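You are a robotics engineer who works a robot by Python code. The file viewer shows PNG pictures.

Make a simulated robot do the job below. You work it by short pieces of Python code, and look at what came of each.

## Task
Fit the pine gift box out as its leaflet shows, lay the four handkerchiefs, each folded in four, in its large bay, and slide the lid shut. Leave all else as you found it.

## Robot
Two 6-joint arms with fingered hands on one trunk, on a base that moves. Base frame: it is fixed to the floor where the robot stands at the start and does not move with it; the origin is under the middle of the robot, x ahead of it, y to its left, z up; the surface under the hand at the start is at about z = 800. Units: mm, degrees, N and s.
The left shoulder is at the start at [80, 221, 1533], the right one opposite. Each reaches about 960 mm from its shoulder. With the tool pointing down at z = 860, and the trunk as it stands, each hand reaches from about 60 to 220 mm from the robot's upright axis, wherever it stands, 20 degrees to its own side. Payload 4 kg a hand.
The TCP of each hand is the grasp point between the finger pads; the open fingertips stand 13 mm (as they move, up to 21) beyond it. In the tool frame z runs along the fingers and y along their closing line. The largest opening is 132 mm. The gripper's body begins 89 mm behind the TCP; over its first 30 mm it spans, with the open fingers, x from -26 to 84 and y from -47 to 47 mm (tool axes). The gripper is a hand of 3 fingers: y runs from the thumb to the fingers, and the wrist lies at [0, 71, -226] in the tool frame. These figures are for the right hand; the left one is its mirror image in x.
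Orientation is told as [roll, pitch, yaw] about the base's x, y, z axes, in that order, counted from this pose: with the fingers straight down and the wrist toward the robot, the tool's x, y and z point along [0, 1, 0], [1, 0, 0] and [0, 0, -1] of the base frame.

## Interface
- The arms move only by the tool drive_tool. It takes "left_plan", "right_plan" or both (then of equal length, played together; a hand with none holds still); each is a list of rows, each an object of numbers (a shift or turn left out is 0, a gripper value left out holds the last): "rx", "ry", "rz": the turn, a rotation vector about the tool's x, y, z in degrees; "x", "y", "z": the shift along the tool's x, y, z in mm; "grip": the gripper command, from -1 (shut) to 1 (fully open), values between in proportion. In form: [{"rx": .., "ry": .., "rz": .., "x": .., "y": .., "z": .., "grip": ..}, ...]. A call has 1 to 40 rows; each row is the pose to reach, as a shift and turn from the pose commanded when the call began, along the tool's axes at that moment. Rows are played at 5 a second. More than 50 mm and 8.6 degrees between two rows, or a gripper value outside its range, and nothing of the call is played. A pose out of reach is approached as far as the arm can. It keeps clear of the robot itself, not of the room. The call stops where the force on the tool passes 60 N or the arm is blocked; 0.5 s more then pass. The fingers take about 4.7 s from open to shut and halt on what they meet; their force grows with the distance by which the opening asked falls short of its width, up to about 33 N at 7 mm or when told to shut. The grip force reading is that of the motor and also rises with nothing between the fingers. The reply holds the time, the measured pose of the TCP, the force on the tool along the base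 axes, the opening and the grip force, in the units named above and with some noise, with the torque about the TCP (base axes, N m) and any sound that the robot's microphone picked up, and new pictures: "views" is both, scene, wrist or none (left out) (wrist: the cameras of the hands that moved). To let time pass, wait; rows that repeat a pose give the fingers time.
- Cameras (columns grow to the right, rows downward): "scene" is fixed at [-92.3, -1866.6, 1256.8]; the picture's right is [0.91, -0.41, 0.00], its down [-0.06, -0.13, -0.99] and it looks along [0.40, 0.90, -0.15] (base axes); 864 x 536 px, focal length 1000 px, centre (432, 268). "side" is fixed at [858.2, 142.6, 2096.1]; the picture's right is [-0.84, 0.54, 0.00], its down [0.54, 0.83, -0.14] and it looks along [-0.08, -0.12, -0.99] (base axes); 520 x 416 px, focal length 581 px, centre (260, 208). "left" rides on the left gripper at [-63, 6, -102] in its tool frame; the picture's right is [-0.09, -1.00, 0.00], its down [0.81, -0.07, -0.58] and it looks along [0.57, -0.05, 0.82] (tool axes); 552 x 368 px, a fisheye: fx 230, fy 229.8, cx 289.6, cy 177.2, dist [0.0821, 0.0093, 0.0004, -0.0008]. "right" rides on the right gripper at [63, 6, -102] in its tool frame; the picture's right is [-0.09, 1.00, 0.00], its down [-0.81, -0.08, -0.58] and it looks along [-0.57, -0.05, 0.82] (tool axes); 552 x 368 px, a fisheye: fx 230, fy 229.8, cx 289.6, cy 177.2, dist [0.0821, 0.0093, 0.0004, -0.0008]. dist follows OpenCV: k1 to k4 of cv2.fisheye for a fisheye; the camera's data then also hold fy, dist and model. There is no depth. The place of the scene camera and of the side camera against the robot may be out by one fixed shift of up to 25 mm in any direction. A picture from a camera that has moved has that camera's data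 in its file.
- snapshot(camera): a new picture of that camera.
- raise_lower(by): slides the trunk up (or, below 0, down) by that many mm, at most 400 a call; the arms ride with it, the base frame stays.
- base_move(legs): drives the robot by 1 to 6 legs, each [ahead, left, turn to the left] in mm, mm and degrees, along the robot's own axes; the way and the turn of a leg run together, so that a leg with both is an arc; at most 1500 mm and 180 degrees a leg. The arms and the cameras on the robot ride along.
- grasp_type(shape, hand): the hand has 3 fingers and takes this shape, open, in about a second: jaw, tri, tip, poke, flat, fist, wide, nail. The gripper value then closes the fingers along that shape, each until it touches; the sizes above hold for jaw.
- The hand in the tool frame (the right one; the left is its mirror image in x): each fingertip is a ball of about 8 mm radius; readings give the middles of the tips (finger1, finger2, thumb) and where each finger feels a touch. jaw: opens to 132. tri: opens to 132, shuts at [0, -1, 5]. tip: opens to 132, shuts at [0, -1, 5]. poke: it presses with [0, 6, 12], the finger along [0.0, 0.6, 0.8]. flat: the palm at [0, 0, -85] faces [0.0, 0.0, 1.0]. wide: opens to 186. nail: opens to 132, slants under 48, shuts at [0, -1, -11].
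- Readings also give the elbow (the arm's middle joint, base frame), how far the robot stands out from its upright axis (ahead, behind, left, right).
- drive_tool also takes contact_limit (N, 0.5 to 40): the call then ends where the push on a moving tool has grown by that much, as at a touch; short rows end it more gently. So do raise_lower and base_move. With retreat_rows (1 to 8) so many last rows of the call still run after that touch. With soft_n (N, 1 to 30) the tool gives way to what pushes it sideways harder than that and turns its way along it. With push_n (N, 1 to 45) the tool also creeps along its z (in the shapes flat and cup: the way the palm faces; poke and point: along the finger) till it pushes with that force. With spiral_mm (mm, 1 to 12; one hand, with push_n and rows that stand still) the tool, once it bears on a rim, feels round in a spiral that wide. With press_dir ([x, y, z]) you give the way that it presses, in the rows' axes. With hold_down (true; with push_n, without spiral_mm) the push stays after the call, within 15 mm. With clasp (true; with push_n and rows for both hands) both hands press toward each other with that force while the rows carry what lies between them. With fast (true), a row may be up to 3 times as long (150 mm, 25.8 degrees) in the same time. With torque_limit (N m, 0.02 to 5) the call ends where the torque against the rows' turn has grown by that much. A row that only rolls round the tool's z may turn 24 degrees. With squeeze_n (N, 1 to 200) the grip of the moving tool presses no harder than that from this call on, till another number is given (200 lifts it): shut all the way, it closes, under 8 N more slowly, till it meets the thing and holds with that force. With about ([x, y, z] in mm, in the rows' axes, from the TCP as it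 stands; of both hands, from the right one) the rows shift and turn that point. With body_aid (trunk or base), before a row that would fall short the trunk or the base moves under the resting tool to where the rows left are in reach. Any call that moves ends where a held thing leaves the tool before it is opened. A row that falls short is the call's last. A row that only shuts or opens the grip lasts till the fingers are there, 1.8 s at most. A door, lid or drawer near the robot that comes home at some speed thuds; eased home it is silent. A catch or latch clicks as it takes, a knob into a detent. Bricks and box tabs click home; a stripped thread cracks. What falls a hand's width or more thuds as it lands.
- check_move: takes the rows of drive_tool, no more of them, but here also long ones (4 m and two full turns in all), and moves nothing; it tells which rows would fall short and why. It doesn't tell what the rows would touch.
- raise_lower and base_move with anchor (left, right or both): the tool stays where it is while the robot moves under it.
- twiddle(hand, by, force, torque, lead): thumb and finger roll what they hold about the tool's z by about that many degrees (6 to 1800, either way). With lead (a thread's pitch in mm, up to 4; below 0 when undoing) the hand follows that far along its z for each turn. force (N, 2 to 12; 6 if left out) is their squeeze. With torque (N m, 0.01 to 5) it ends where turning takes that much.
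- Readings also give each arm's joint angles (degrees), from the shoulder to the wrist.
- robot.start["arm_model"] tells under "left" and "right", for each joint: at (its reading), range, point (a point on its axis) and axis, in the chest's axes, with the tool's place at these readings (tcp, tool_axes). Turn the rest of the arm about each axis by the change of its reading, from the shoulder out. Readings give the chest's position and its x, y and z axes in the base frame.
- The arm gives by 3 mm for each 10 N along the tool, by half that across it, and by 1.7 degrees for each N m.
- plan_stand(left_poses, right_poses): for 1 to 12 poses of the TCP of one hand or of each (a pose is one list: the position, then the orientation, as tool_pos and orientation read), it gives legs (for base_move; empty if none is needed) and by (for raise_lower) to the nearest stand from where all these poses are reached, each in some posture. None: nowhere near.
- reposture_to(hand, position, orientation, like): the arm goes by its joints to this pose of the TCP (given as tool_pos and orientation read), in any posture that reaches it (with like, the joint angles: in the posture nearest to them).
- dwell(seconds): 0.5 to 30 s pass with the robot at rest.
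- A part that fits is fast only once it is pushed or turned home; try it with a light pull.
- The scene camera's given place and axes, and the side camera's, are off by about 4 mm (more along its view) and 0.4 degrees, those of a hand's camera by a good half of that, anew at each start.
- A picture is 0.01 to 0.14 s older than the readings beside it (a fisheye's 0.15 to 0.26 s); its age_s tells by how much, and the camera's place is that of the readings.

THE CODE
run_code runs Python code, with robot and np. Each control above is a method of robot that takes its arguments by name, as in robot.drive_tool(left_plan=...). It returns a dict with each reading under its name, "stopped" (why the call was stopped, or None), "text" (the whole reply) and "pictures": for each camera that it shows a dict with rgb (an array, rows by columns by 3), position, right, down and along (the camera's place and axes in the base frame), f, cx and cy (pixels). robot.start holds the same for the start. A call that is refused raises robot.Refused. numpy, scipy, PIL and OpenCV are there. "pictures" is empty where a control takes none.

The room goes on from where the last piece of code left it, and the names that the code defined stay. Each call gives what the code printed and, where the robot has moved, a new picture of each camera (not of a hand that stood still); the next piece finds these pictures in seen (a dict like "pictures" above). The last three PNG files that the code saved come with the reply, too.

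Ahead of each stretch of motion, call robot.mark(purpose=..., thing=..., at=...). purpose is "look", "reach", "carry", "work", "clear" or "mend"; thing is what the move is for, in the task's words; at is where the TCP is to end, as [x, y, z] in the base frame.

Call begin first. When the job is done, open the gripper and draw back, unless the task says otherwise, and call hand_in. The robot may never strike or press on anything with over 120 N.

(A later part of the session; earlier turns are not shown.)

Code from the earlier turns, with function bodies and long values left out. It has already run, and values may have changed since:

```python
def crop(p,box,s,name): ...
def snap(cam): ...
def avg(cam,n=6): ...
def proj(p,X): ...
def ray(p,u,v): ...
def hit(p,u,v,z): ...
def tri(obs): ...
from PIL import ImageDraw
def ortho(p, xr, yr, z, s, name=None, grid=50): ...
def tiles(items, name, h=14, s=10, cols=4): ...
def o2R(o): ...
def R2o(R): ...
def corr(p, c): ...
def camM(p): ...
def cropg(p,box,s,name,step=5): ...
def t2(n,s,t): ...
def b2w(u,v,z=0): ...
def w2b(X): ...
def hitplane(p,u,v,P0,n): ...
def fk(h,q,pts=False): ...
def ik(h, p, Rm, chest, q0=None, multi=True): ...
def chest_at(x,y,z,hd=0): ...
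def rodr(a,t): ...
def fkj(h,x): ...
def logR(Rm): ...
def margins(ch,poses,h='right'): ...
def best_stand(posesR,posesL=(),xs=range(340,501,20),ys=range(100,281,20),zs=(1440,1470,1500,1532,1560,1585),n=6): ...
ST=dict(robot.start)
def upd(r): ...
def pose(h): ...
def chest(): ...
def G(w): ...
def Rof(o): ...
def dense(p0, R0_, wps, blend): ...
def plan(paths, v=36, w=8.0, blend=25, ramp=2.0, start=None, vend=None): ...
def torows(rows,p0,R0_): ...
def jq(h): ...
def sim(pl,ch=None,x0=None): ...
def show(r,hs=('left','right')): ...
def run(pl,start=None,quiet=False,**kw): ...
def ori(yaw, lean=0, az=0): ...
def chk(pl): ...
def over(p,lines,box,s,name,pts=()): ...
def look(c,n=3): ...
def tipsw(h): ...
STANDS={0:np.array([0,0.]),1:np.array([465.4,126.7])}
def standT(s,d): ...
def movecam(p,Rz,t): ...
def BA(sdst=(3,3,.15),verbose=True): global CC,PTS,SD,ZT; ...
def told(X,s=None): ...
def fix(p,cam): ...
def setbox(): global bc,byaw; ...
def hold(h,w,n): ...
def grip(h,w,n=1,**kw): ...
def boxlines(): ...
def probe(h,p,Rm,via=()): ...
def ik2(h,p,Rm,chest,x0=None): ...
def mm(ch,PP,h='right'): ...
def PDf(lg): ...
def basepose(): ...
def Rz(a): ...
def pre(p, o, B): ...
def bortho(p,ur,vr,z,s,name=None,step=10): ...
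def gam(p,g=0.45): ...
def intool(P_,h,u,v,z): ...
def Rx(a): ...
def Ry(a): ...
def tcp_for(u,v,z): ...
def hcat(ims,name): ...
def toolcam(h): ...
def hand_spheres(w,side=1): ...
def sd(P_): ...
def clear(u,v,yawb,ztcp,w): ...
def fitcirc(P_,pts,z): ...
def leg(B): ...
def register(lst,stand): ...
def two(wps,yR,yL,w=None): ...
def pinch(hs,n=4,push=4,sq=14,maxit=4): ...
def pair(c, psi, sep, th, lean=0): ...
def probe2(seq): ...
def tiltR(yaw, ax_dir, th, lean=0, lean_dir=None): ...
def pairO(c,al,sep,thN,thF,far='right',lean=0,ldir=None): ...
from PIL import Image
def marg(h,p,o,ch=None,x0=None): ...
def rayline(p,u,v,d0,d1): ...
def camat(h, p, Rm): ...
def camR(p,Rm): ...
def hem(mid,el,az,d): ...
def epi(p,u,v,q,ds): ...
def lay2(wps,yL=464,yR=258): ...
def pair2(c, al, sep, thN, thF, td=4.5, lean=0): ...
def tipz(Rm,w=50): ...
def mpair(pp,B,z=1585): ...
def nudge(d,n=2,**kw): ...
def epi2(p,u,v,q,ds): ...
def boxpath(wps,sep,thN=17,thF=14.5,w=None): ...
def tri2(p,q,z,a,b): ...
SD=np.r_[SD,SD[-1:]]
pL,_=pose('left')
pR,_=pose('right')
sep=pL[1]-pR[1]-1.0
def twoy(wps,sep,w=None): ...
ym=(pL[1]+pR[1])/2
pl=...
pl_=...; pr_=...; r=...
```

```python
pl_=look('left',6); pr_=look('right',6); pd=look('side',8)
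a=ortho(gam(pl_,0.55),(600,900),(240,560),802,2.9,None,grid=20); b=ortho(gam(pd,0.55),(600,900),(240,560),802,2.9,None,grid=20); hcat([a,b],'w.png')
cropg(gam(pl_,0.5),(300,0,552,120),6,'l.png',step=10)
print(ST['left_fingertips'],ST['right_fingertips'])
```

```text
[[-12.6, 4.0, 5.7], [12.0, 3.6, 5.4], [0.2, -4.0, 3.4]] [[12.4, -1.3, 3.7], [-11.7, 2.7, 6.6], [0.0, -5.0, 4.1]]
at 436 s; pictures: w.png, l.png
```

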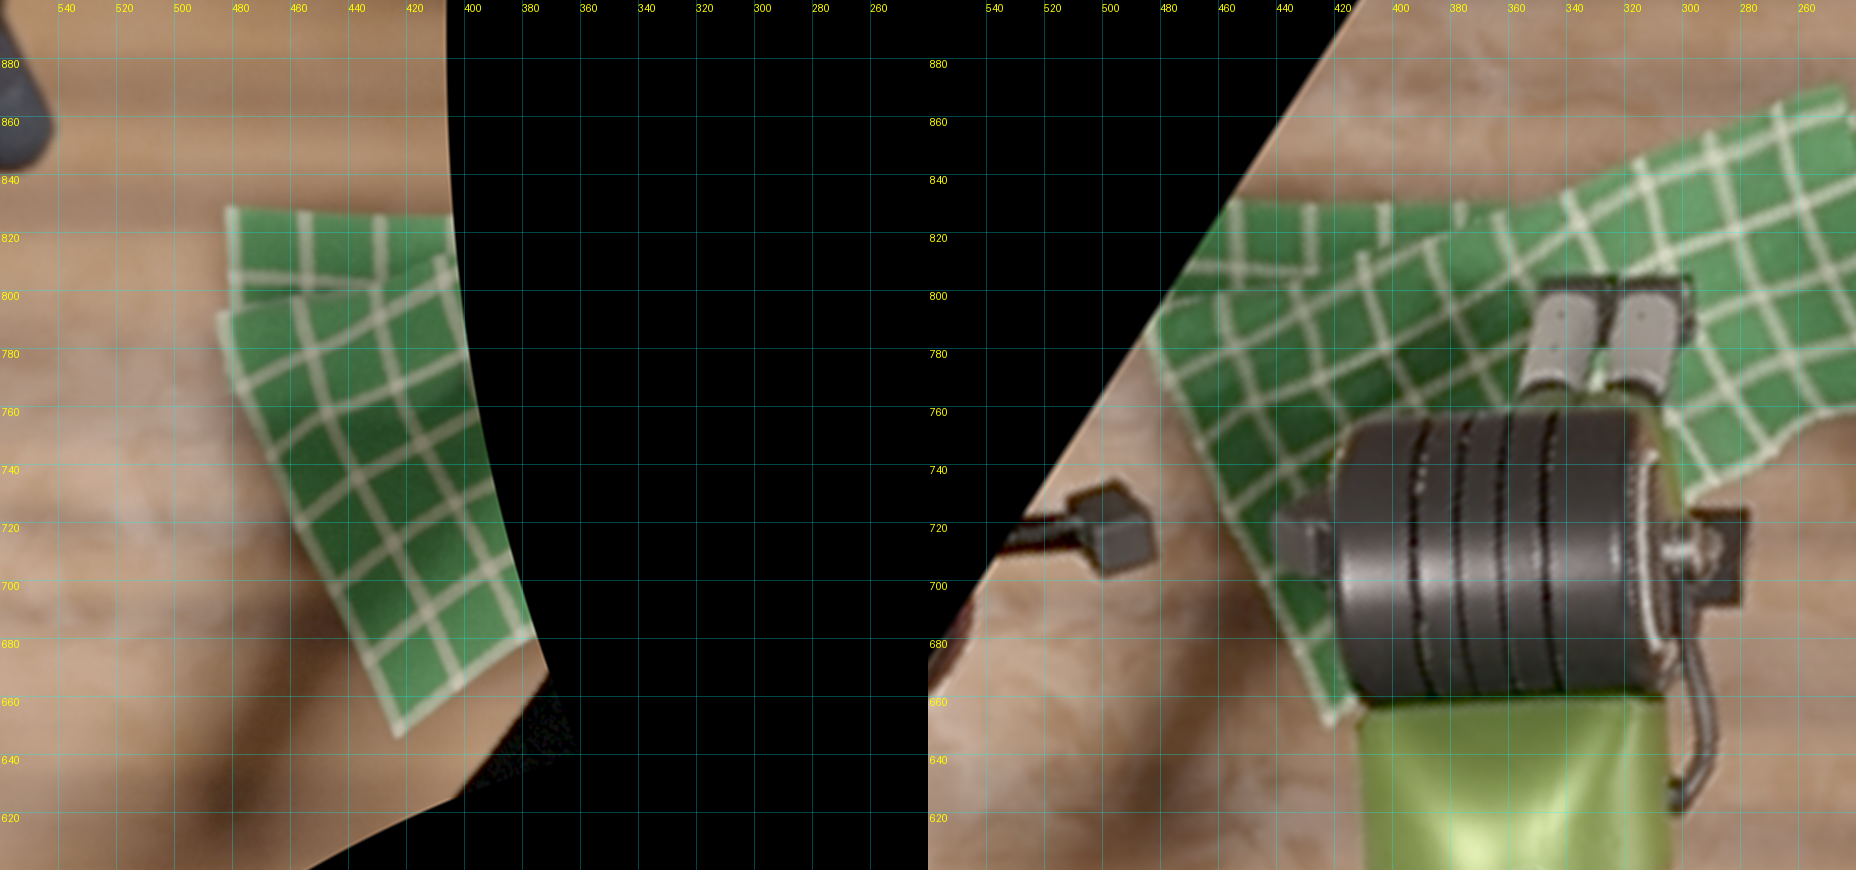

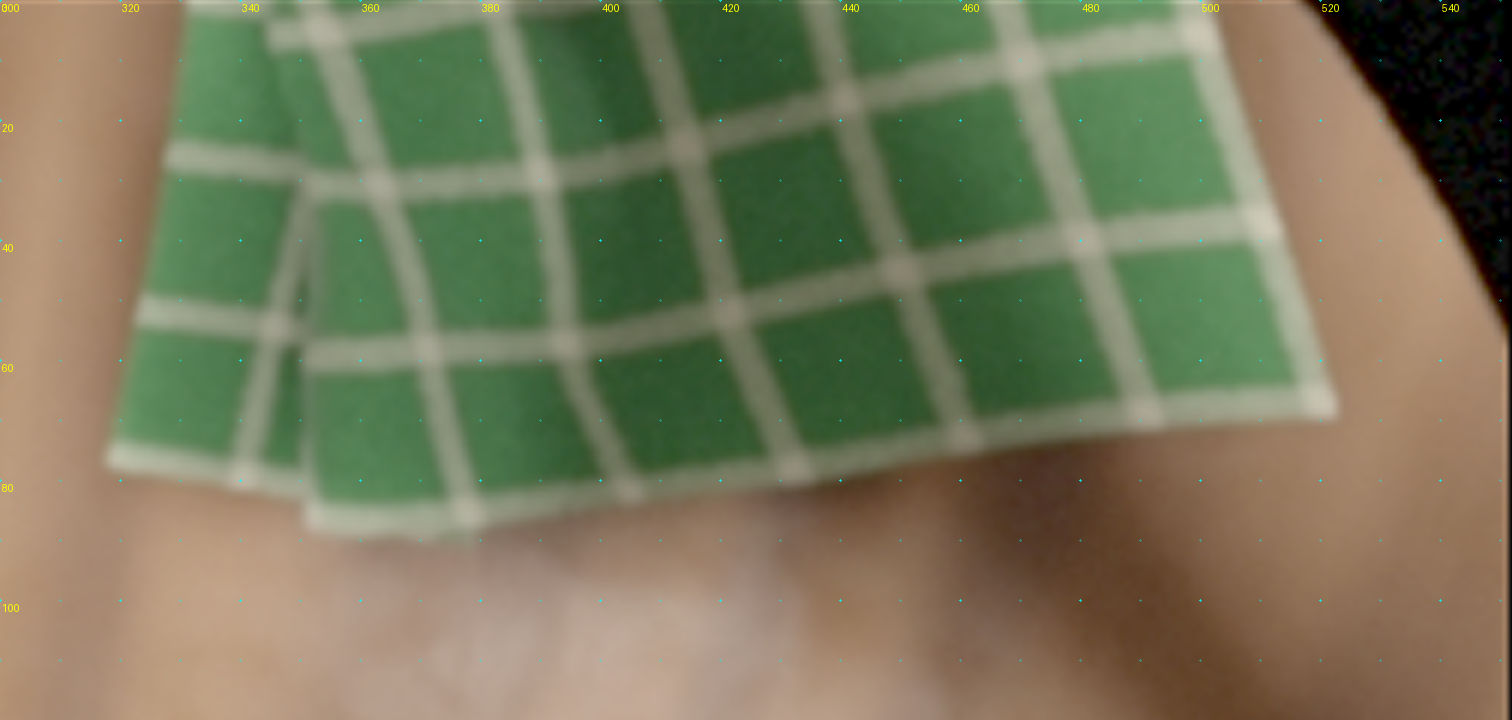

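```python
robot.mark(purpose='mend',thing='green handkerchief',at=[625,400,815])
Rl=ori(22,3,22)
pl=plan({'left':[((715,450,880),ori(16,10,10),44),((688,416,819),Rl,44)],
         'right':[((792,280,928),ori(0,25,0),None),((795,268,918),ori(0,22,0),None)]},v=[24,14],w=6,blend=[20])
if chk(pl):
    r=run(pl)
    p0,R0=pose('left'); d=R0.T@np.array([np.cos(np.radians(192)),np.sin(np.radians(192)),0])
    rows=[{'rx':0}]*4+[{'x':float(d[0]*s),'y':float(d[1]*s),'z':float(d[2]*s)} for s in (4,12,24,36,48,60,68,72)]
    r=upd(robot.drive_tool(left_plan=rows,push_n=4)); show(r,['left'])
    pl_=look('left',3); pr_=look('right',3); pd=look('side',4)
    a=ortho(gam(pr_,0.55),(560,900),(200,540),802,2.7,None,grid=20); b=ortho(gam(pd,0.55),(560,900),(200,540),802,2.7,None,grid=20); hcat([a,b],'w.png')
```

```text
left 12 rows; margins [14, 14, 14, 15, 17, 19, 21, 23, 26, 30, 26, 23] end [-37.  28.  27.  32. -79.  46.] max dj 7
right 12 rows; margins [10, 10, 10, 10, 10, 10, 10, 10, 9, 9, 9, 9] end [   1.    6.   80.   -0. -104.   -1.] max dj 1
every row is in reach
t 439.4 stopped: None
  left [687.8, 416.2, 818.1] [0.2, -3.3, 22.0] F [0.2, 0.5, 0.4] T [-0.07, 0.04, 0.0] w 42.2 gf 0.1
  right [795.4, 267.4, 917.3] [0.0, -22.4, 0.1] F [-2.1, -1.6, -0.5] T [0.2, -0.35, 0.03] w 0.0 gf 3.0
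   | left joints allow a turn about the tool's z of: [10.0, -110.0]
   | right joints allow a turn about the tool's z of: [170.0, -160.0]
t 442.4 stopped: None
  left [618.9, 401.0, 815.7] [0.0, -3.1, 22.0] F [3.1, 0.9, 7.5] T [-0.04, 0.27, -0.01] w 43.2 gf 0.0
   | left_touch: [-, -, [1.0, -34.3, 13.7]]
   | left joints allow a turn about the tool's z of: [250.0, -90.0]
at 442 s; pictures: scene, right, left, side, w.png
```

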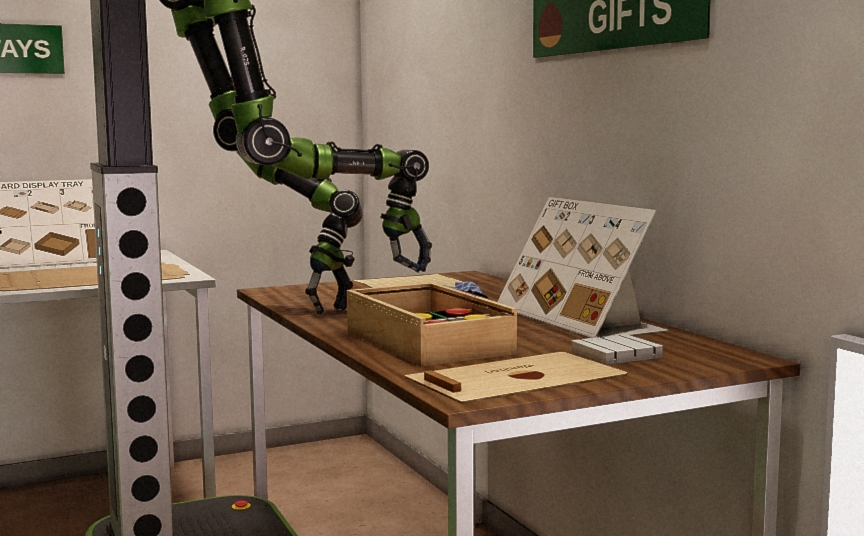

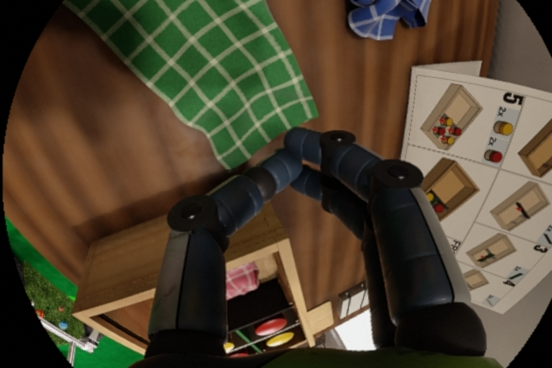

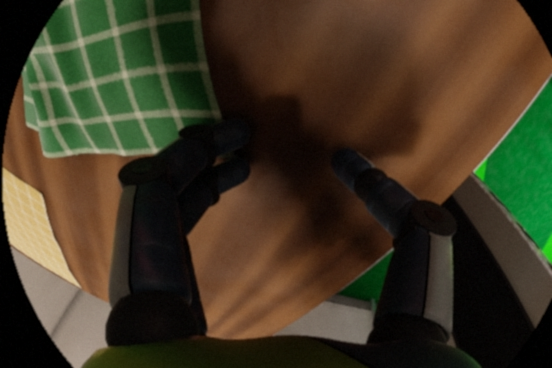

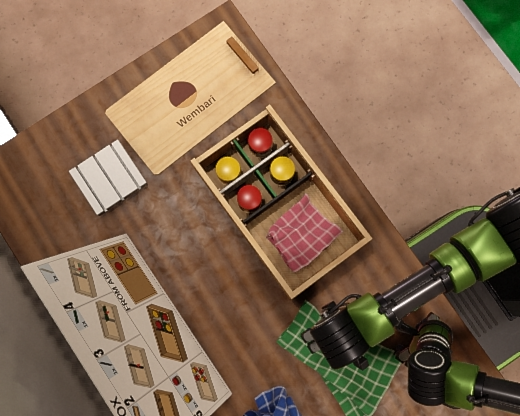

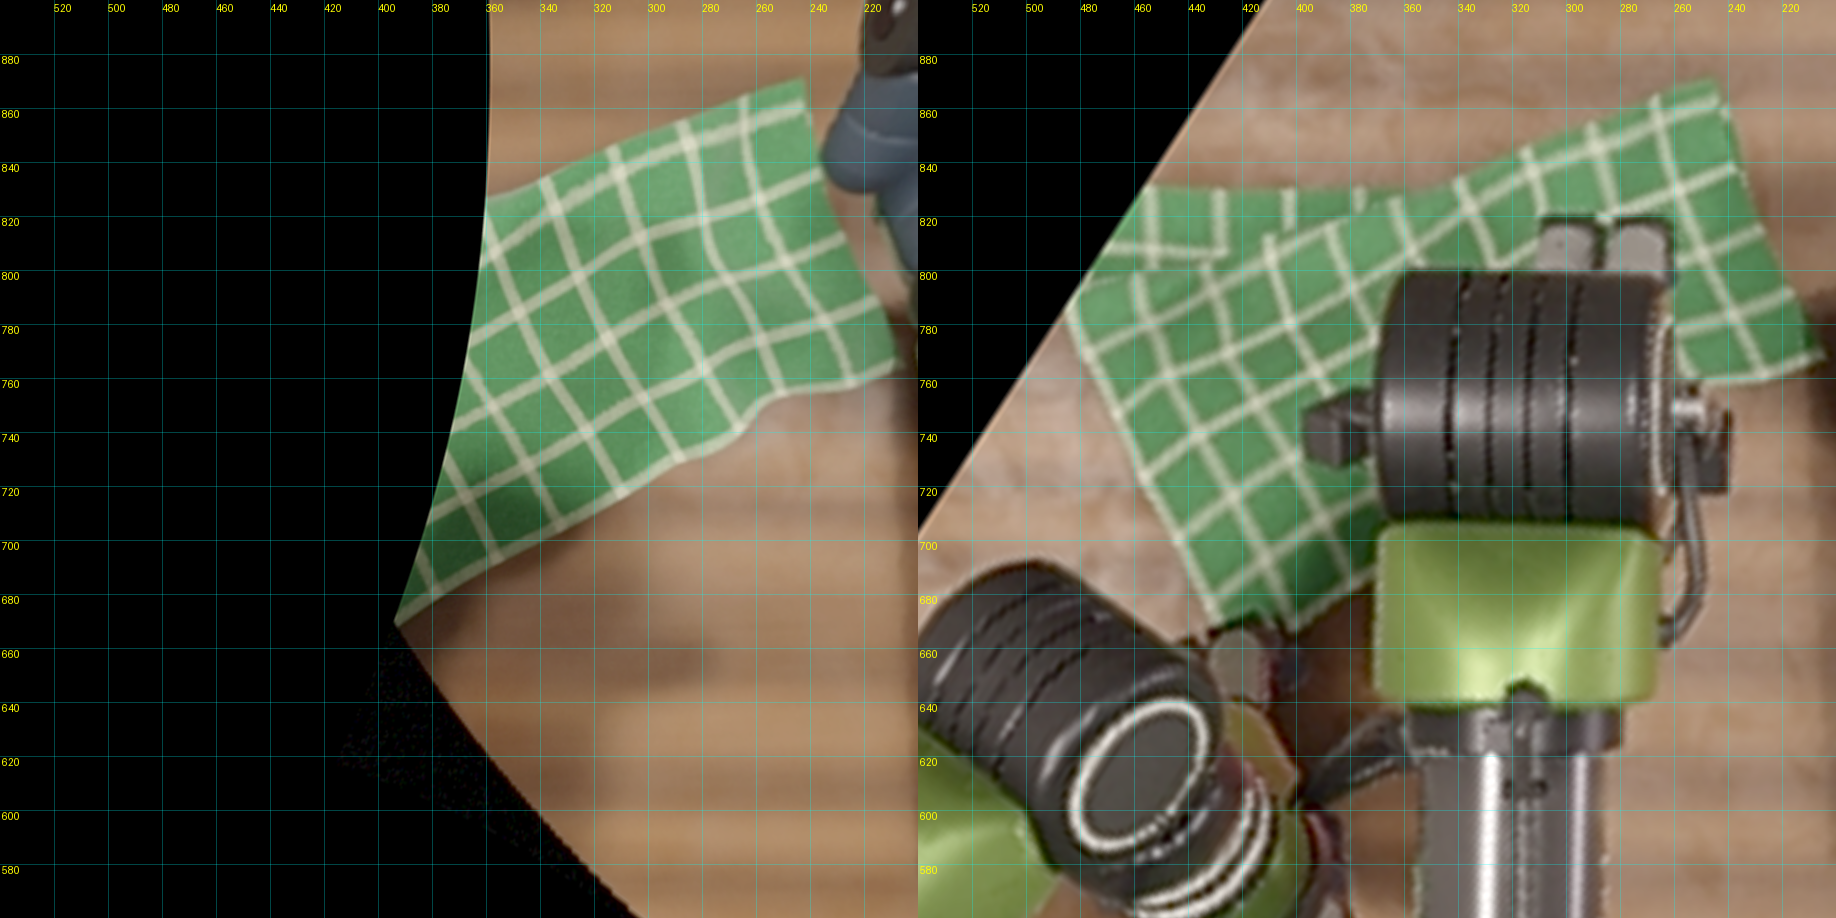

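```python
pl=plan({'left':[((630,402,850),ori(35),36),((680,398,848),ori(116),36)]},v=[12,14],w=8,blend=[12])
if chk(pl):
    robot.mark(purpose='mend',thing='green handkerchief',at=[680,398,815])
    r=run(pl)
    pl_=look('left',5)
    im=ortho(gam(pl_,0.55),(620,760),(340,480),802,6,None,grid=10)
    d=ImageDraw.Draw(im)
    for t in tipsw('left'): u,v=(480-t[1])*6,(760-t[0])*6; d.ellipse([u-8,v-8,u+8,v+8],outline=(255,0,255))
    im.save('l.png')
    TT=[]
    for i in range(12):
        t=robot.check_move(left_plan=[{'x':0}]); 
        if 'left_fingertips' in t: TT.append(t['left_fingertips'])
    print(len(TT),np.mean(TT,0).round(2) if TT else t.keys(), np.std(TT,0).round(2) if TT else '')
```

```text
left 16 rows; margins [31, 31, 30, 30, 33, 37, 41, 40, 40, 39, 38, 38, 37, 37, 29, 27] end [-42.   5.  67.  24. -37. 143.] max dj 10
every row is in reach
t 446.1 stopped: None
  left [678.6, 398.5, 845.6] [-0.2, 0.1, 115.7] F [-0.1, 0.4, 0.4] T [-0.07, -0.02, 0.0] w 34.6 gf 0.1
   | left joints allow a turn about the tool's z of: [130.0, -10.0]
0 dict_keys(['stopped', 'text', 'every row is in reach', 'left fingertips at the last pose, as now bent (base frame)', 'pictures'])
at 446 s; pictures: scene, left, side, l.png
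```

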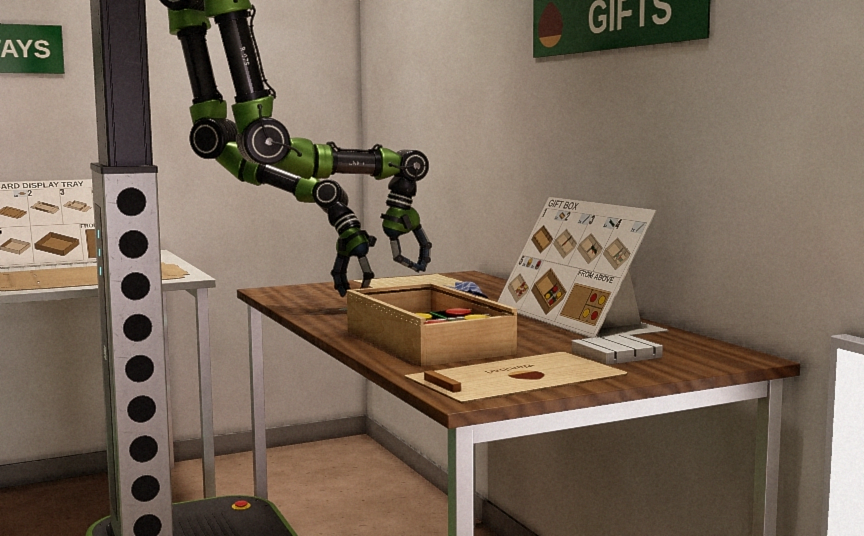

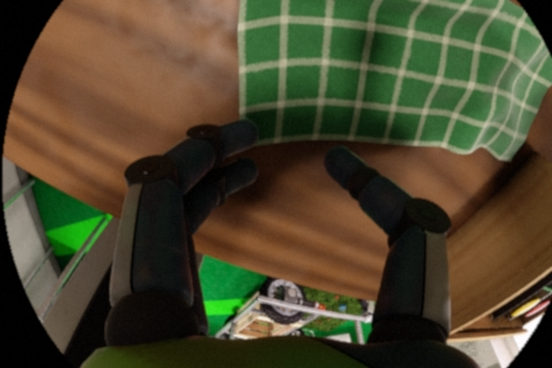

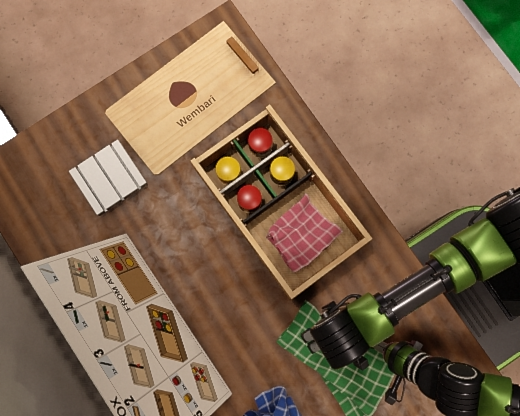

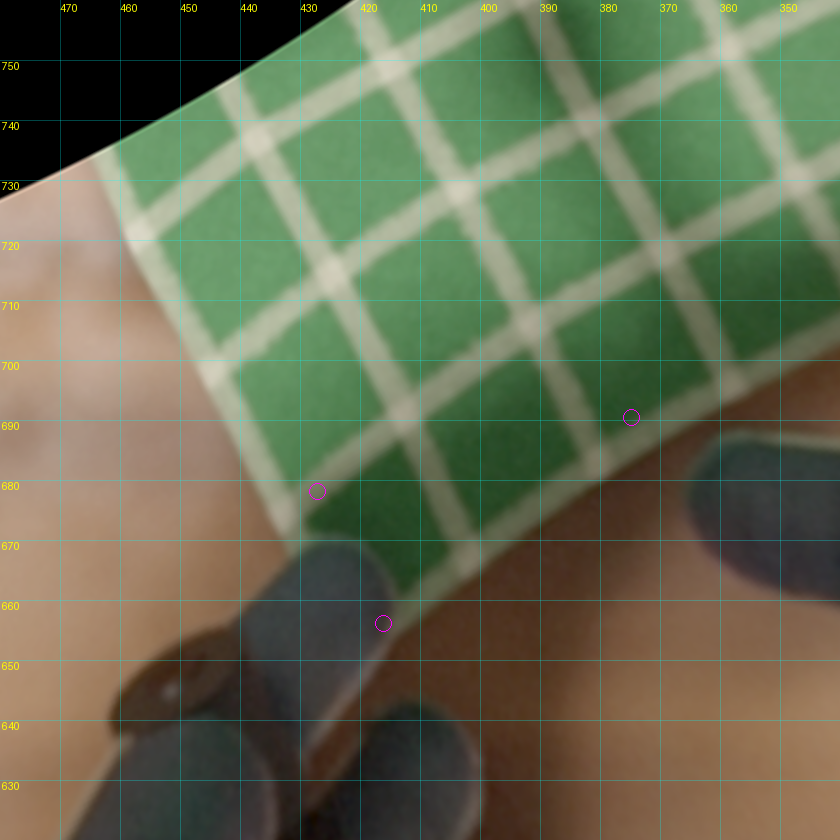

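```python
def lever(h,F0,T0):
    F=np.array(ST[h+'_wrist_force'])-F0; T=np.array(ST[h+'_wrist_torque'])-T0; p,Rm=pose(h)
    rz=-0.013; x=(rz*F[0]-T[1])/F[2]; y=(T[0]+rz*F[1])/F[2]; r_=np.array([x,y,0])*1000
    return round(float(F[2]),1),round(float(r_@Rm[:,0])),round(float(r_@Rm[:,1]))
def press(hs,push=9,n=4):
    global FT0
    FT0={h:(np.array(ST[h+'_wrist_force']),np.array(ST[h+'_wrist_torque'])) for h in hs}
    for it in range(4):
        r=upd(robot.drive_tool(**{h+'_plan':[{'rx':0}]*(n if it==0 else 3) for h in hs},push_n=push))
        if all(r[h+'_wrist_force'][2]-FT0[h][0][2]>push*0.6 for h in hs): break
    for h in hs: print(h,'z',pose(h)[0][2],'Fz, lever x, lever y(+fingers)',lever(h,*FT0[h]),r.get(h+'_touch'),r[h+'_fingertips'])
    return r
def closeto(hs,w,push=9,sq=20,rx=0,n=1):
    rows={h:[{'grip':G(w) if w>0 else -1,'rx':(rx[h] if isinstance(rx,dict) else rx)}]*n for h in hs}
    r=upd(robot.drive_tool(**{h+'_plan':rows[h] for h in hs},push_n=push,squeeze_n=sq))
    for h in hs: print(h,'z',pose(h)[0][2],'w',r[h+'_grip_width'],'gf',r[h+'_finger_force'],lever(h,*FT0[h]),r.get(h+'_touch'),r[h+'_fingertips'])
    return r
r=run(plan({'left':[((682.5,399,818),ori(116),36)]},v=12))
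r=press(['left'])
```

```text
t 447.5 stopped: None
  left [682.3, 398.8, 818.4] [-0.2, 0.0, 116.2] F [0.2, 0.4, 0.3] T [-0.05, 0.03, -0.01] w 34.6 gf 0.2
   | left joints allow a turn about the tool's z of: [90.0, -10.0]
left z 814.3 Fz, lever x, lever y(+fingers) (12.1, 1, 8) None [[-11.9, 25.3, 5.2], [11.8, 26.1, 5.3], [0.0, -25.6, 4.1]]
at 449 s; pictures: scene, left, side
```

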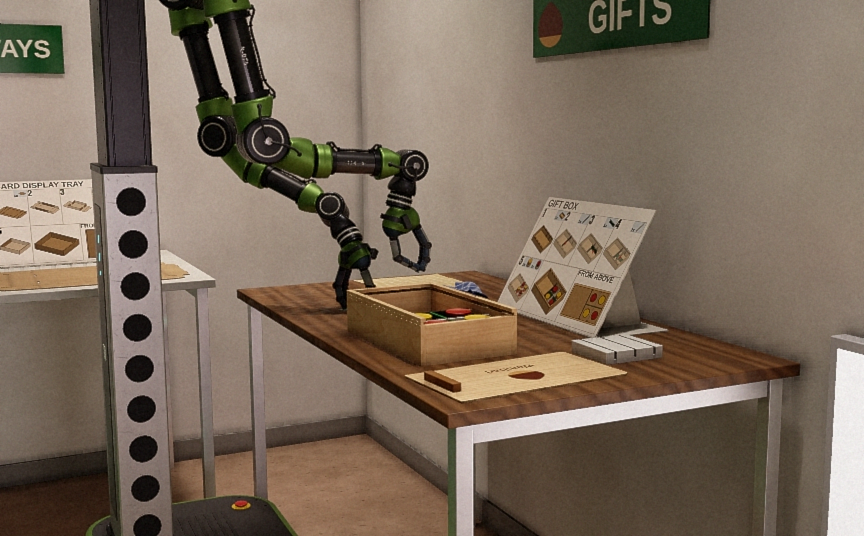

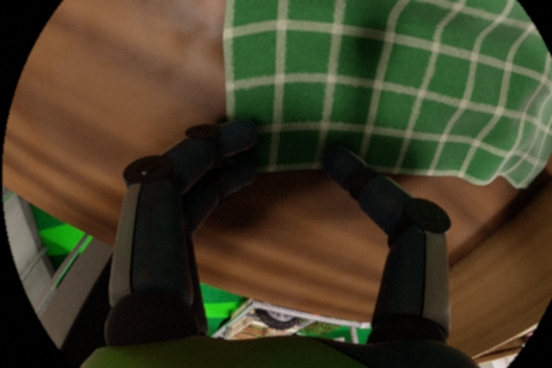

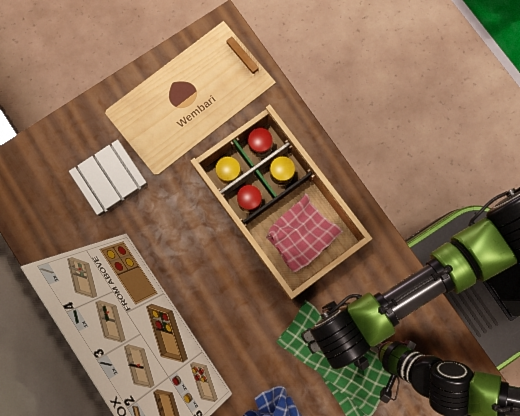

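```python
r=closeto(['left'],14,rx=-0.5)
p1=look('left',2)
r=closeto(['left'],0,rx=-2,n=2)
p2=look('left',2)
a=cropg(gam(p1,0.45),(190,70,400,240),4.4,None,step=10); b=cropg(gam(p2,0.45),(190,70,400,240),4.4,None,step=10); hcat([a,b],'w.png')
```

```text
left z 811.2 w 18.6 gf 20.0 (0.6, -31, 64) None [[-11.5, 8.1, 1.4], [11.2, 7.6, 1.4], [0.8, -5.0, -2.5]]
left z 811.4 w 10.6 gf 20.0 (8.9, 4, -2) None [[-11.7, 8.3, 3.3], [12.4, 7.2, 2.0], [0.1, -4.5, -0.8]]
at 451 s; pictures: scene, left, side, w.png
```

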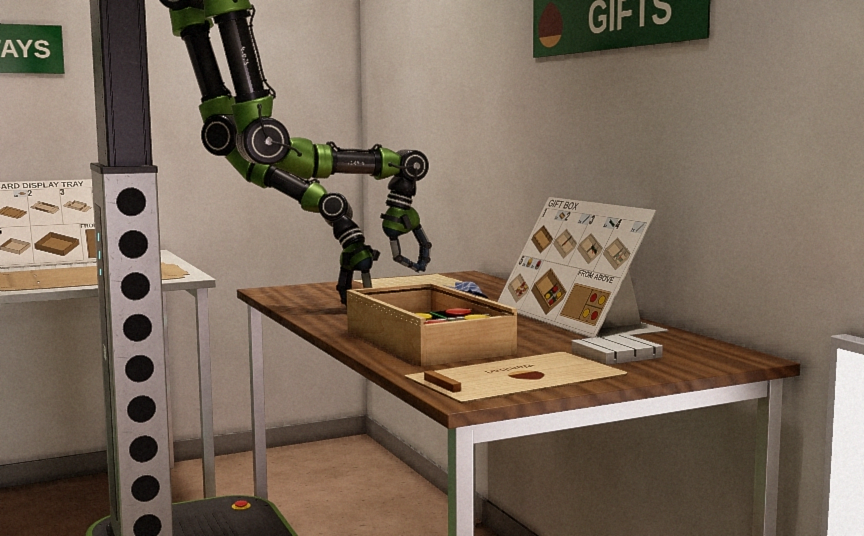

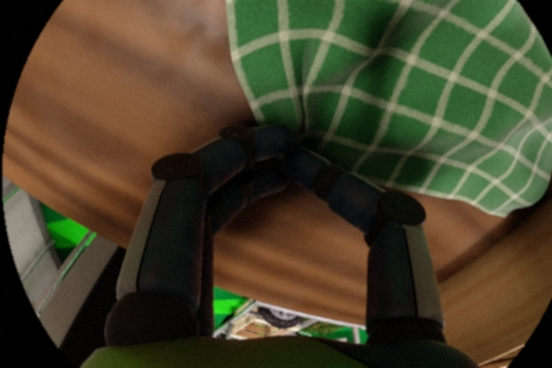

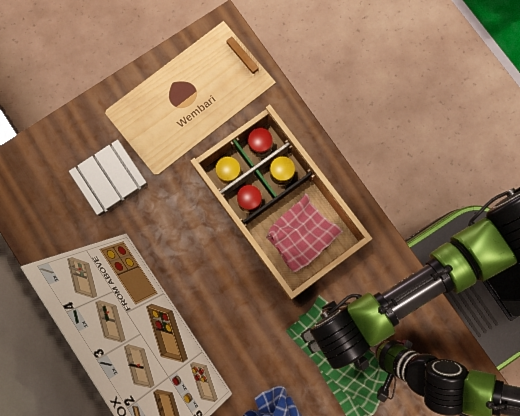

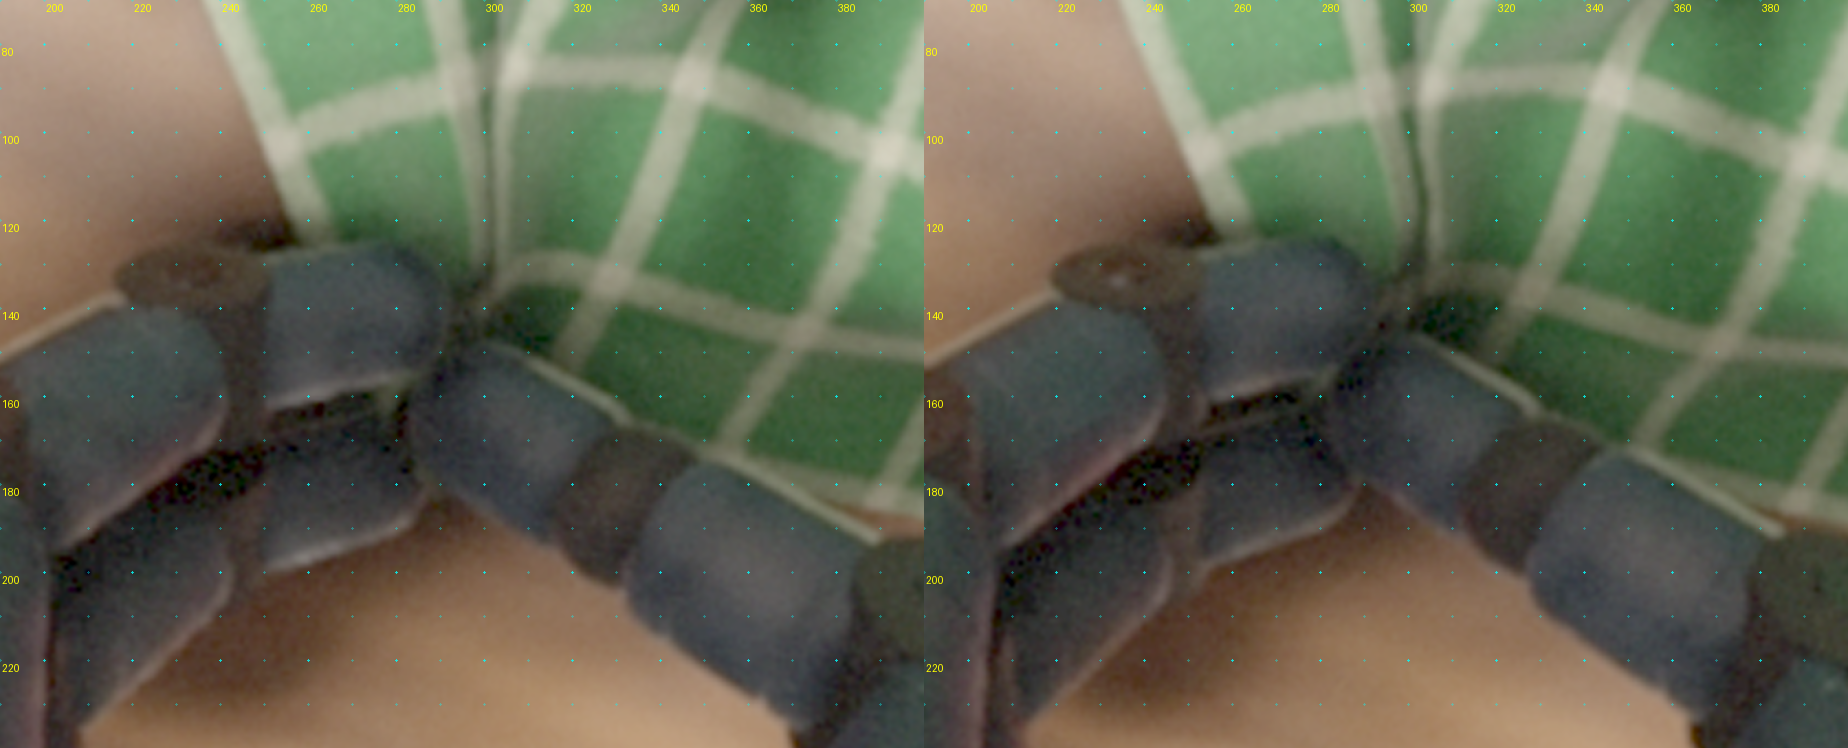

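```python
p0,R0=pose('left')
r=run(plan({'left':[(p0+[0,0,48],ori(114),None)]},v=12))
print(ST['left_fingertips'])
p2=look('left',2); pr_=look('right',2); ps=look('scene',3)
a=cropg(gam(p2,0.45),(190,70,400,240),4.4,None,step=10); b=cropg(gam(ps,0.6),(325,270,375,310.5),18.5,None,step=10); hcat([a,b],'w.png')
```

```text
t 452.2 stopped: None
  left [682.1, 398.7, 855.1] [-0.3, -0.4, 113.8] F [0.0, 0.2, 0.2] T [-0.02, 0.01, -0.01] w 7.0 gf 20.0
   | left joints allow a turn about the tool's z of: [130.0, -10.0]
[[-11.6, 6.8, 3.4], [12.3, 6.6, 2.7], [-0.2, -4.9, 0.3]]
at 452 s; pictures: scene, left, side, w.png
```

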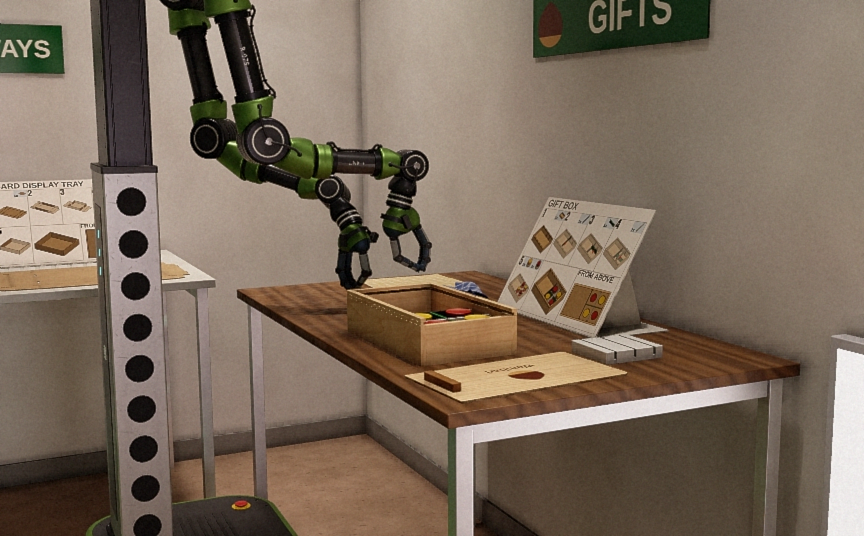

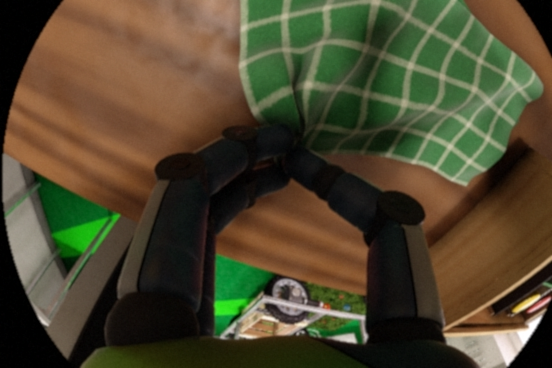

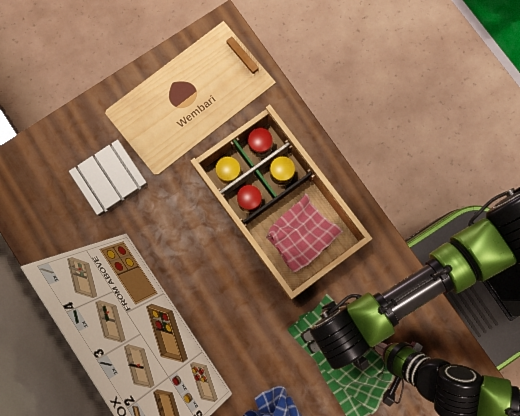

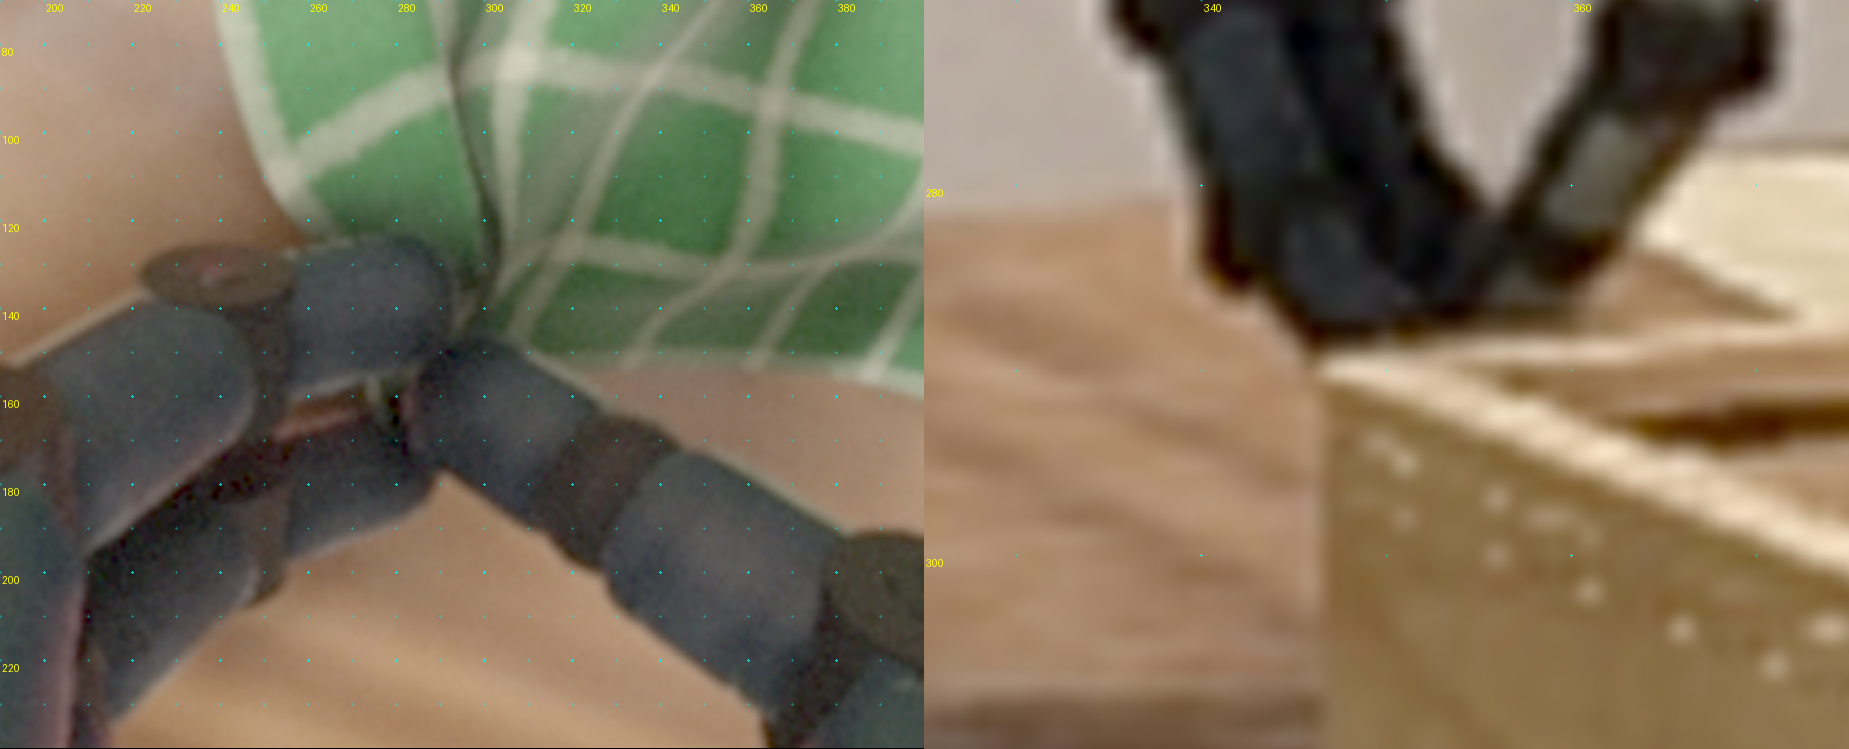

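```python
pl=plan({'left':[((715,410,980),ori(116,3,0),None),((765,430,1110),ori(120,8,0),None),((790,440,1215),ori(124,12,0),None)],
         'right':[((770,255,945),ori(-12,38,10),34),((720,262,968),ori(-26,58,25),34),((685,290,980),ori(-40,78,37),34)]},v=[26,30,24],w=7,blend=[25,25])
if chk(pl):
    robot.mark(purpose='mend',thing='green handkerchief',at=[790,440,1215])
    r=run(pl)
    robot.dwell(seconds=0.8)
    ps=look('scene',8); pr_=look('right',5); pd=look('side',5); pl_=look('left',3)
    cropg(gam(ps,0.5),(340,125,440,290),7,'s.png',step=10)
    cropg(gam(pr_,0.5),(130,0,400,200),5,'r.png',step=10)
    cropg(gam(pd,0.5),(320,340,430,416),10,'d.png',step=10)
```

```text
left 17 rows; margins [28, 27, 25, 24, 22, 21, 20, 19, 19, 18, 17, 17, 16, 15, 14, 14, 13] end [-33.  13. 118.  10. -85. 157.] max dj 5
right 17 rows; margins [10, 11, 13, 15, 17, 19, 16, 13, 10, 8, 7, 7, 8, 9, 7, 5, 4] end [  42.  -12.   79.   60. -109.  -35.] max dj 6
every row is in reach
t 456.1 stopped: None
  left [791.1, 440.5, 1215.0] [-9.6, 6.6, 123.6] F [0.6, -0.3, -0.1] T [0.06, 0.1, -0.03] w 7.0 gf 20.1
  right [685.2, 290.3, 980.5] [77.8, -12.7, -50.4] F [-0.1, -5.3, -5.5] T [0.66, -0.64, 0.57] w 33.3 gf 0.1
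   | left joints allow a turn about the tool's z of: [60.0, -10.0]
   | right joints allow a turn about the tool's z of: [20.0, -70.0]
at 462 s; pictures: scene, right, left, side, s.png, r.png, d.png
```

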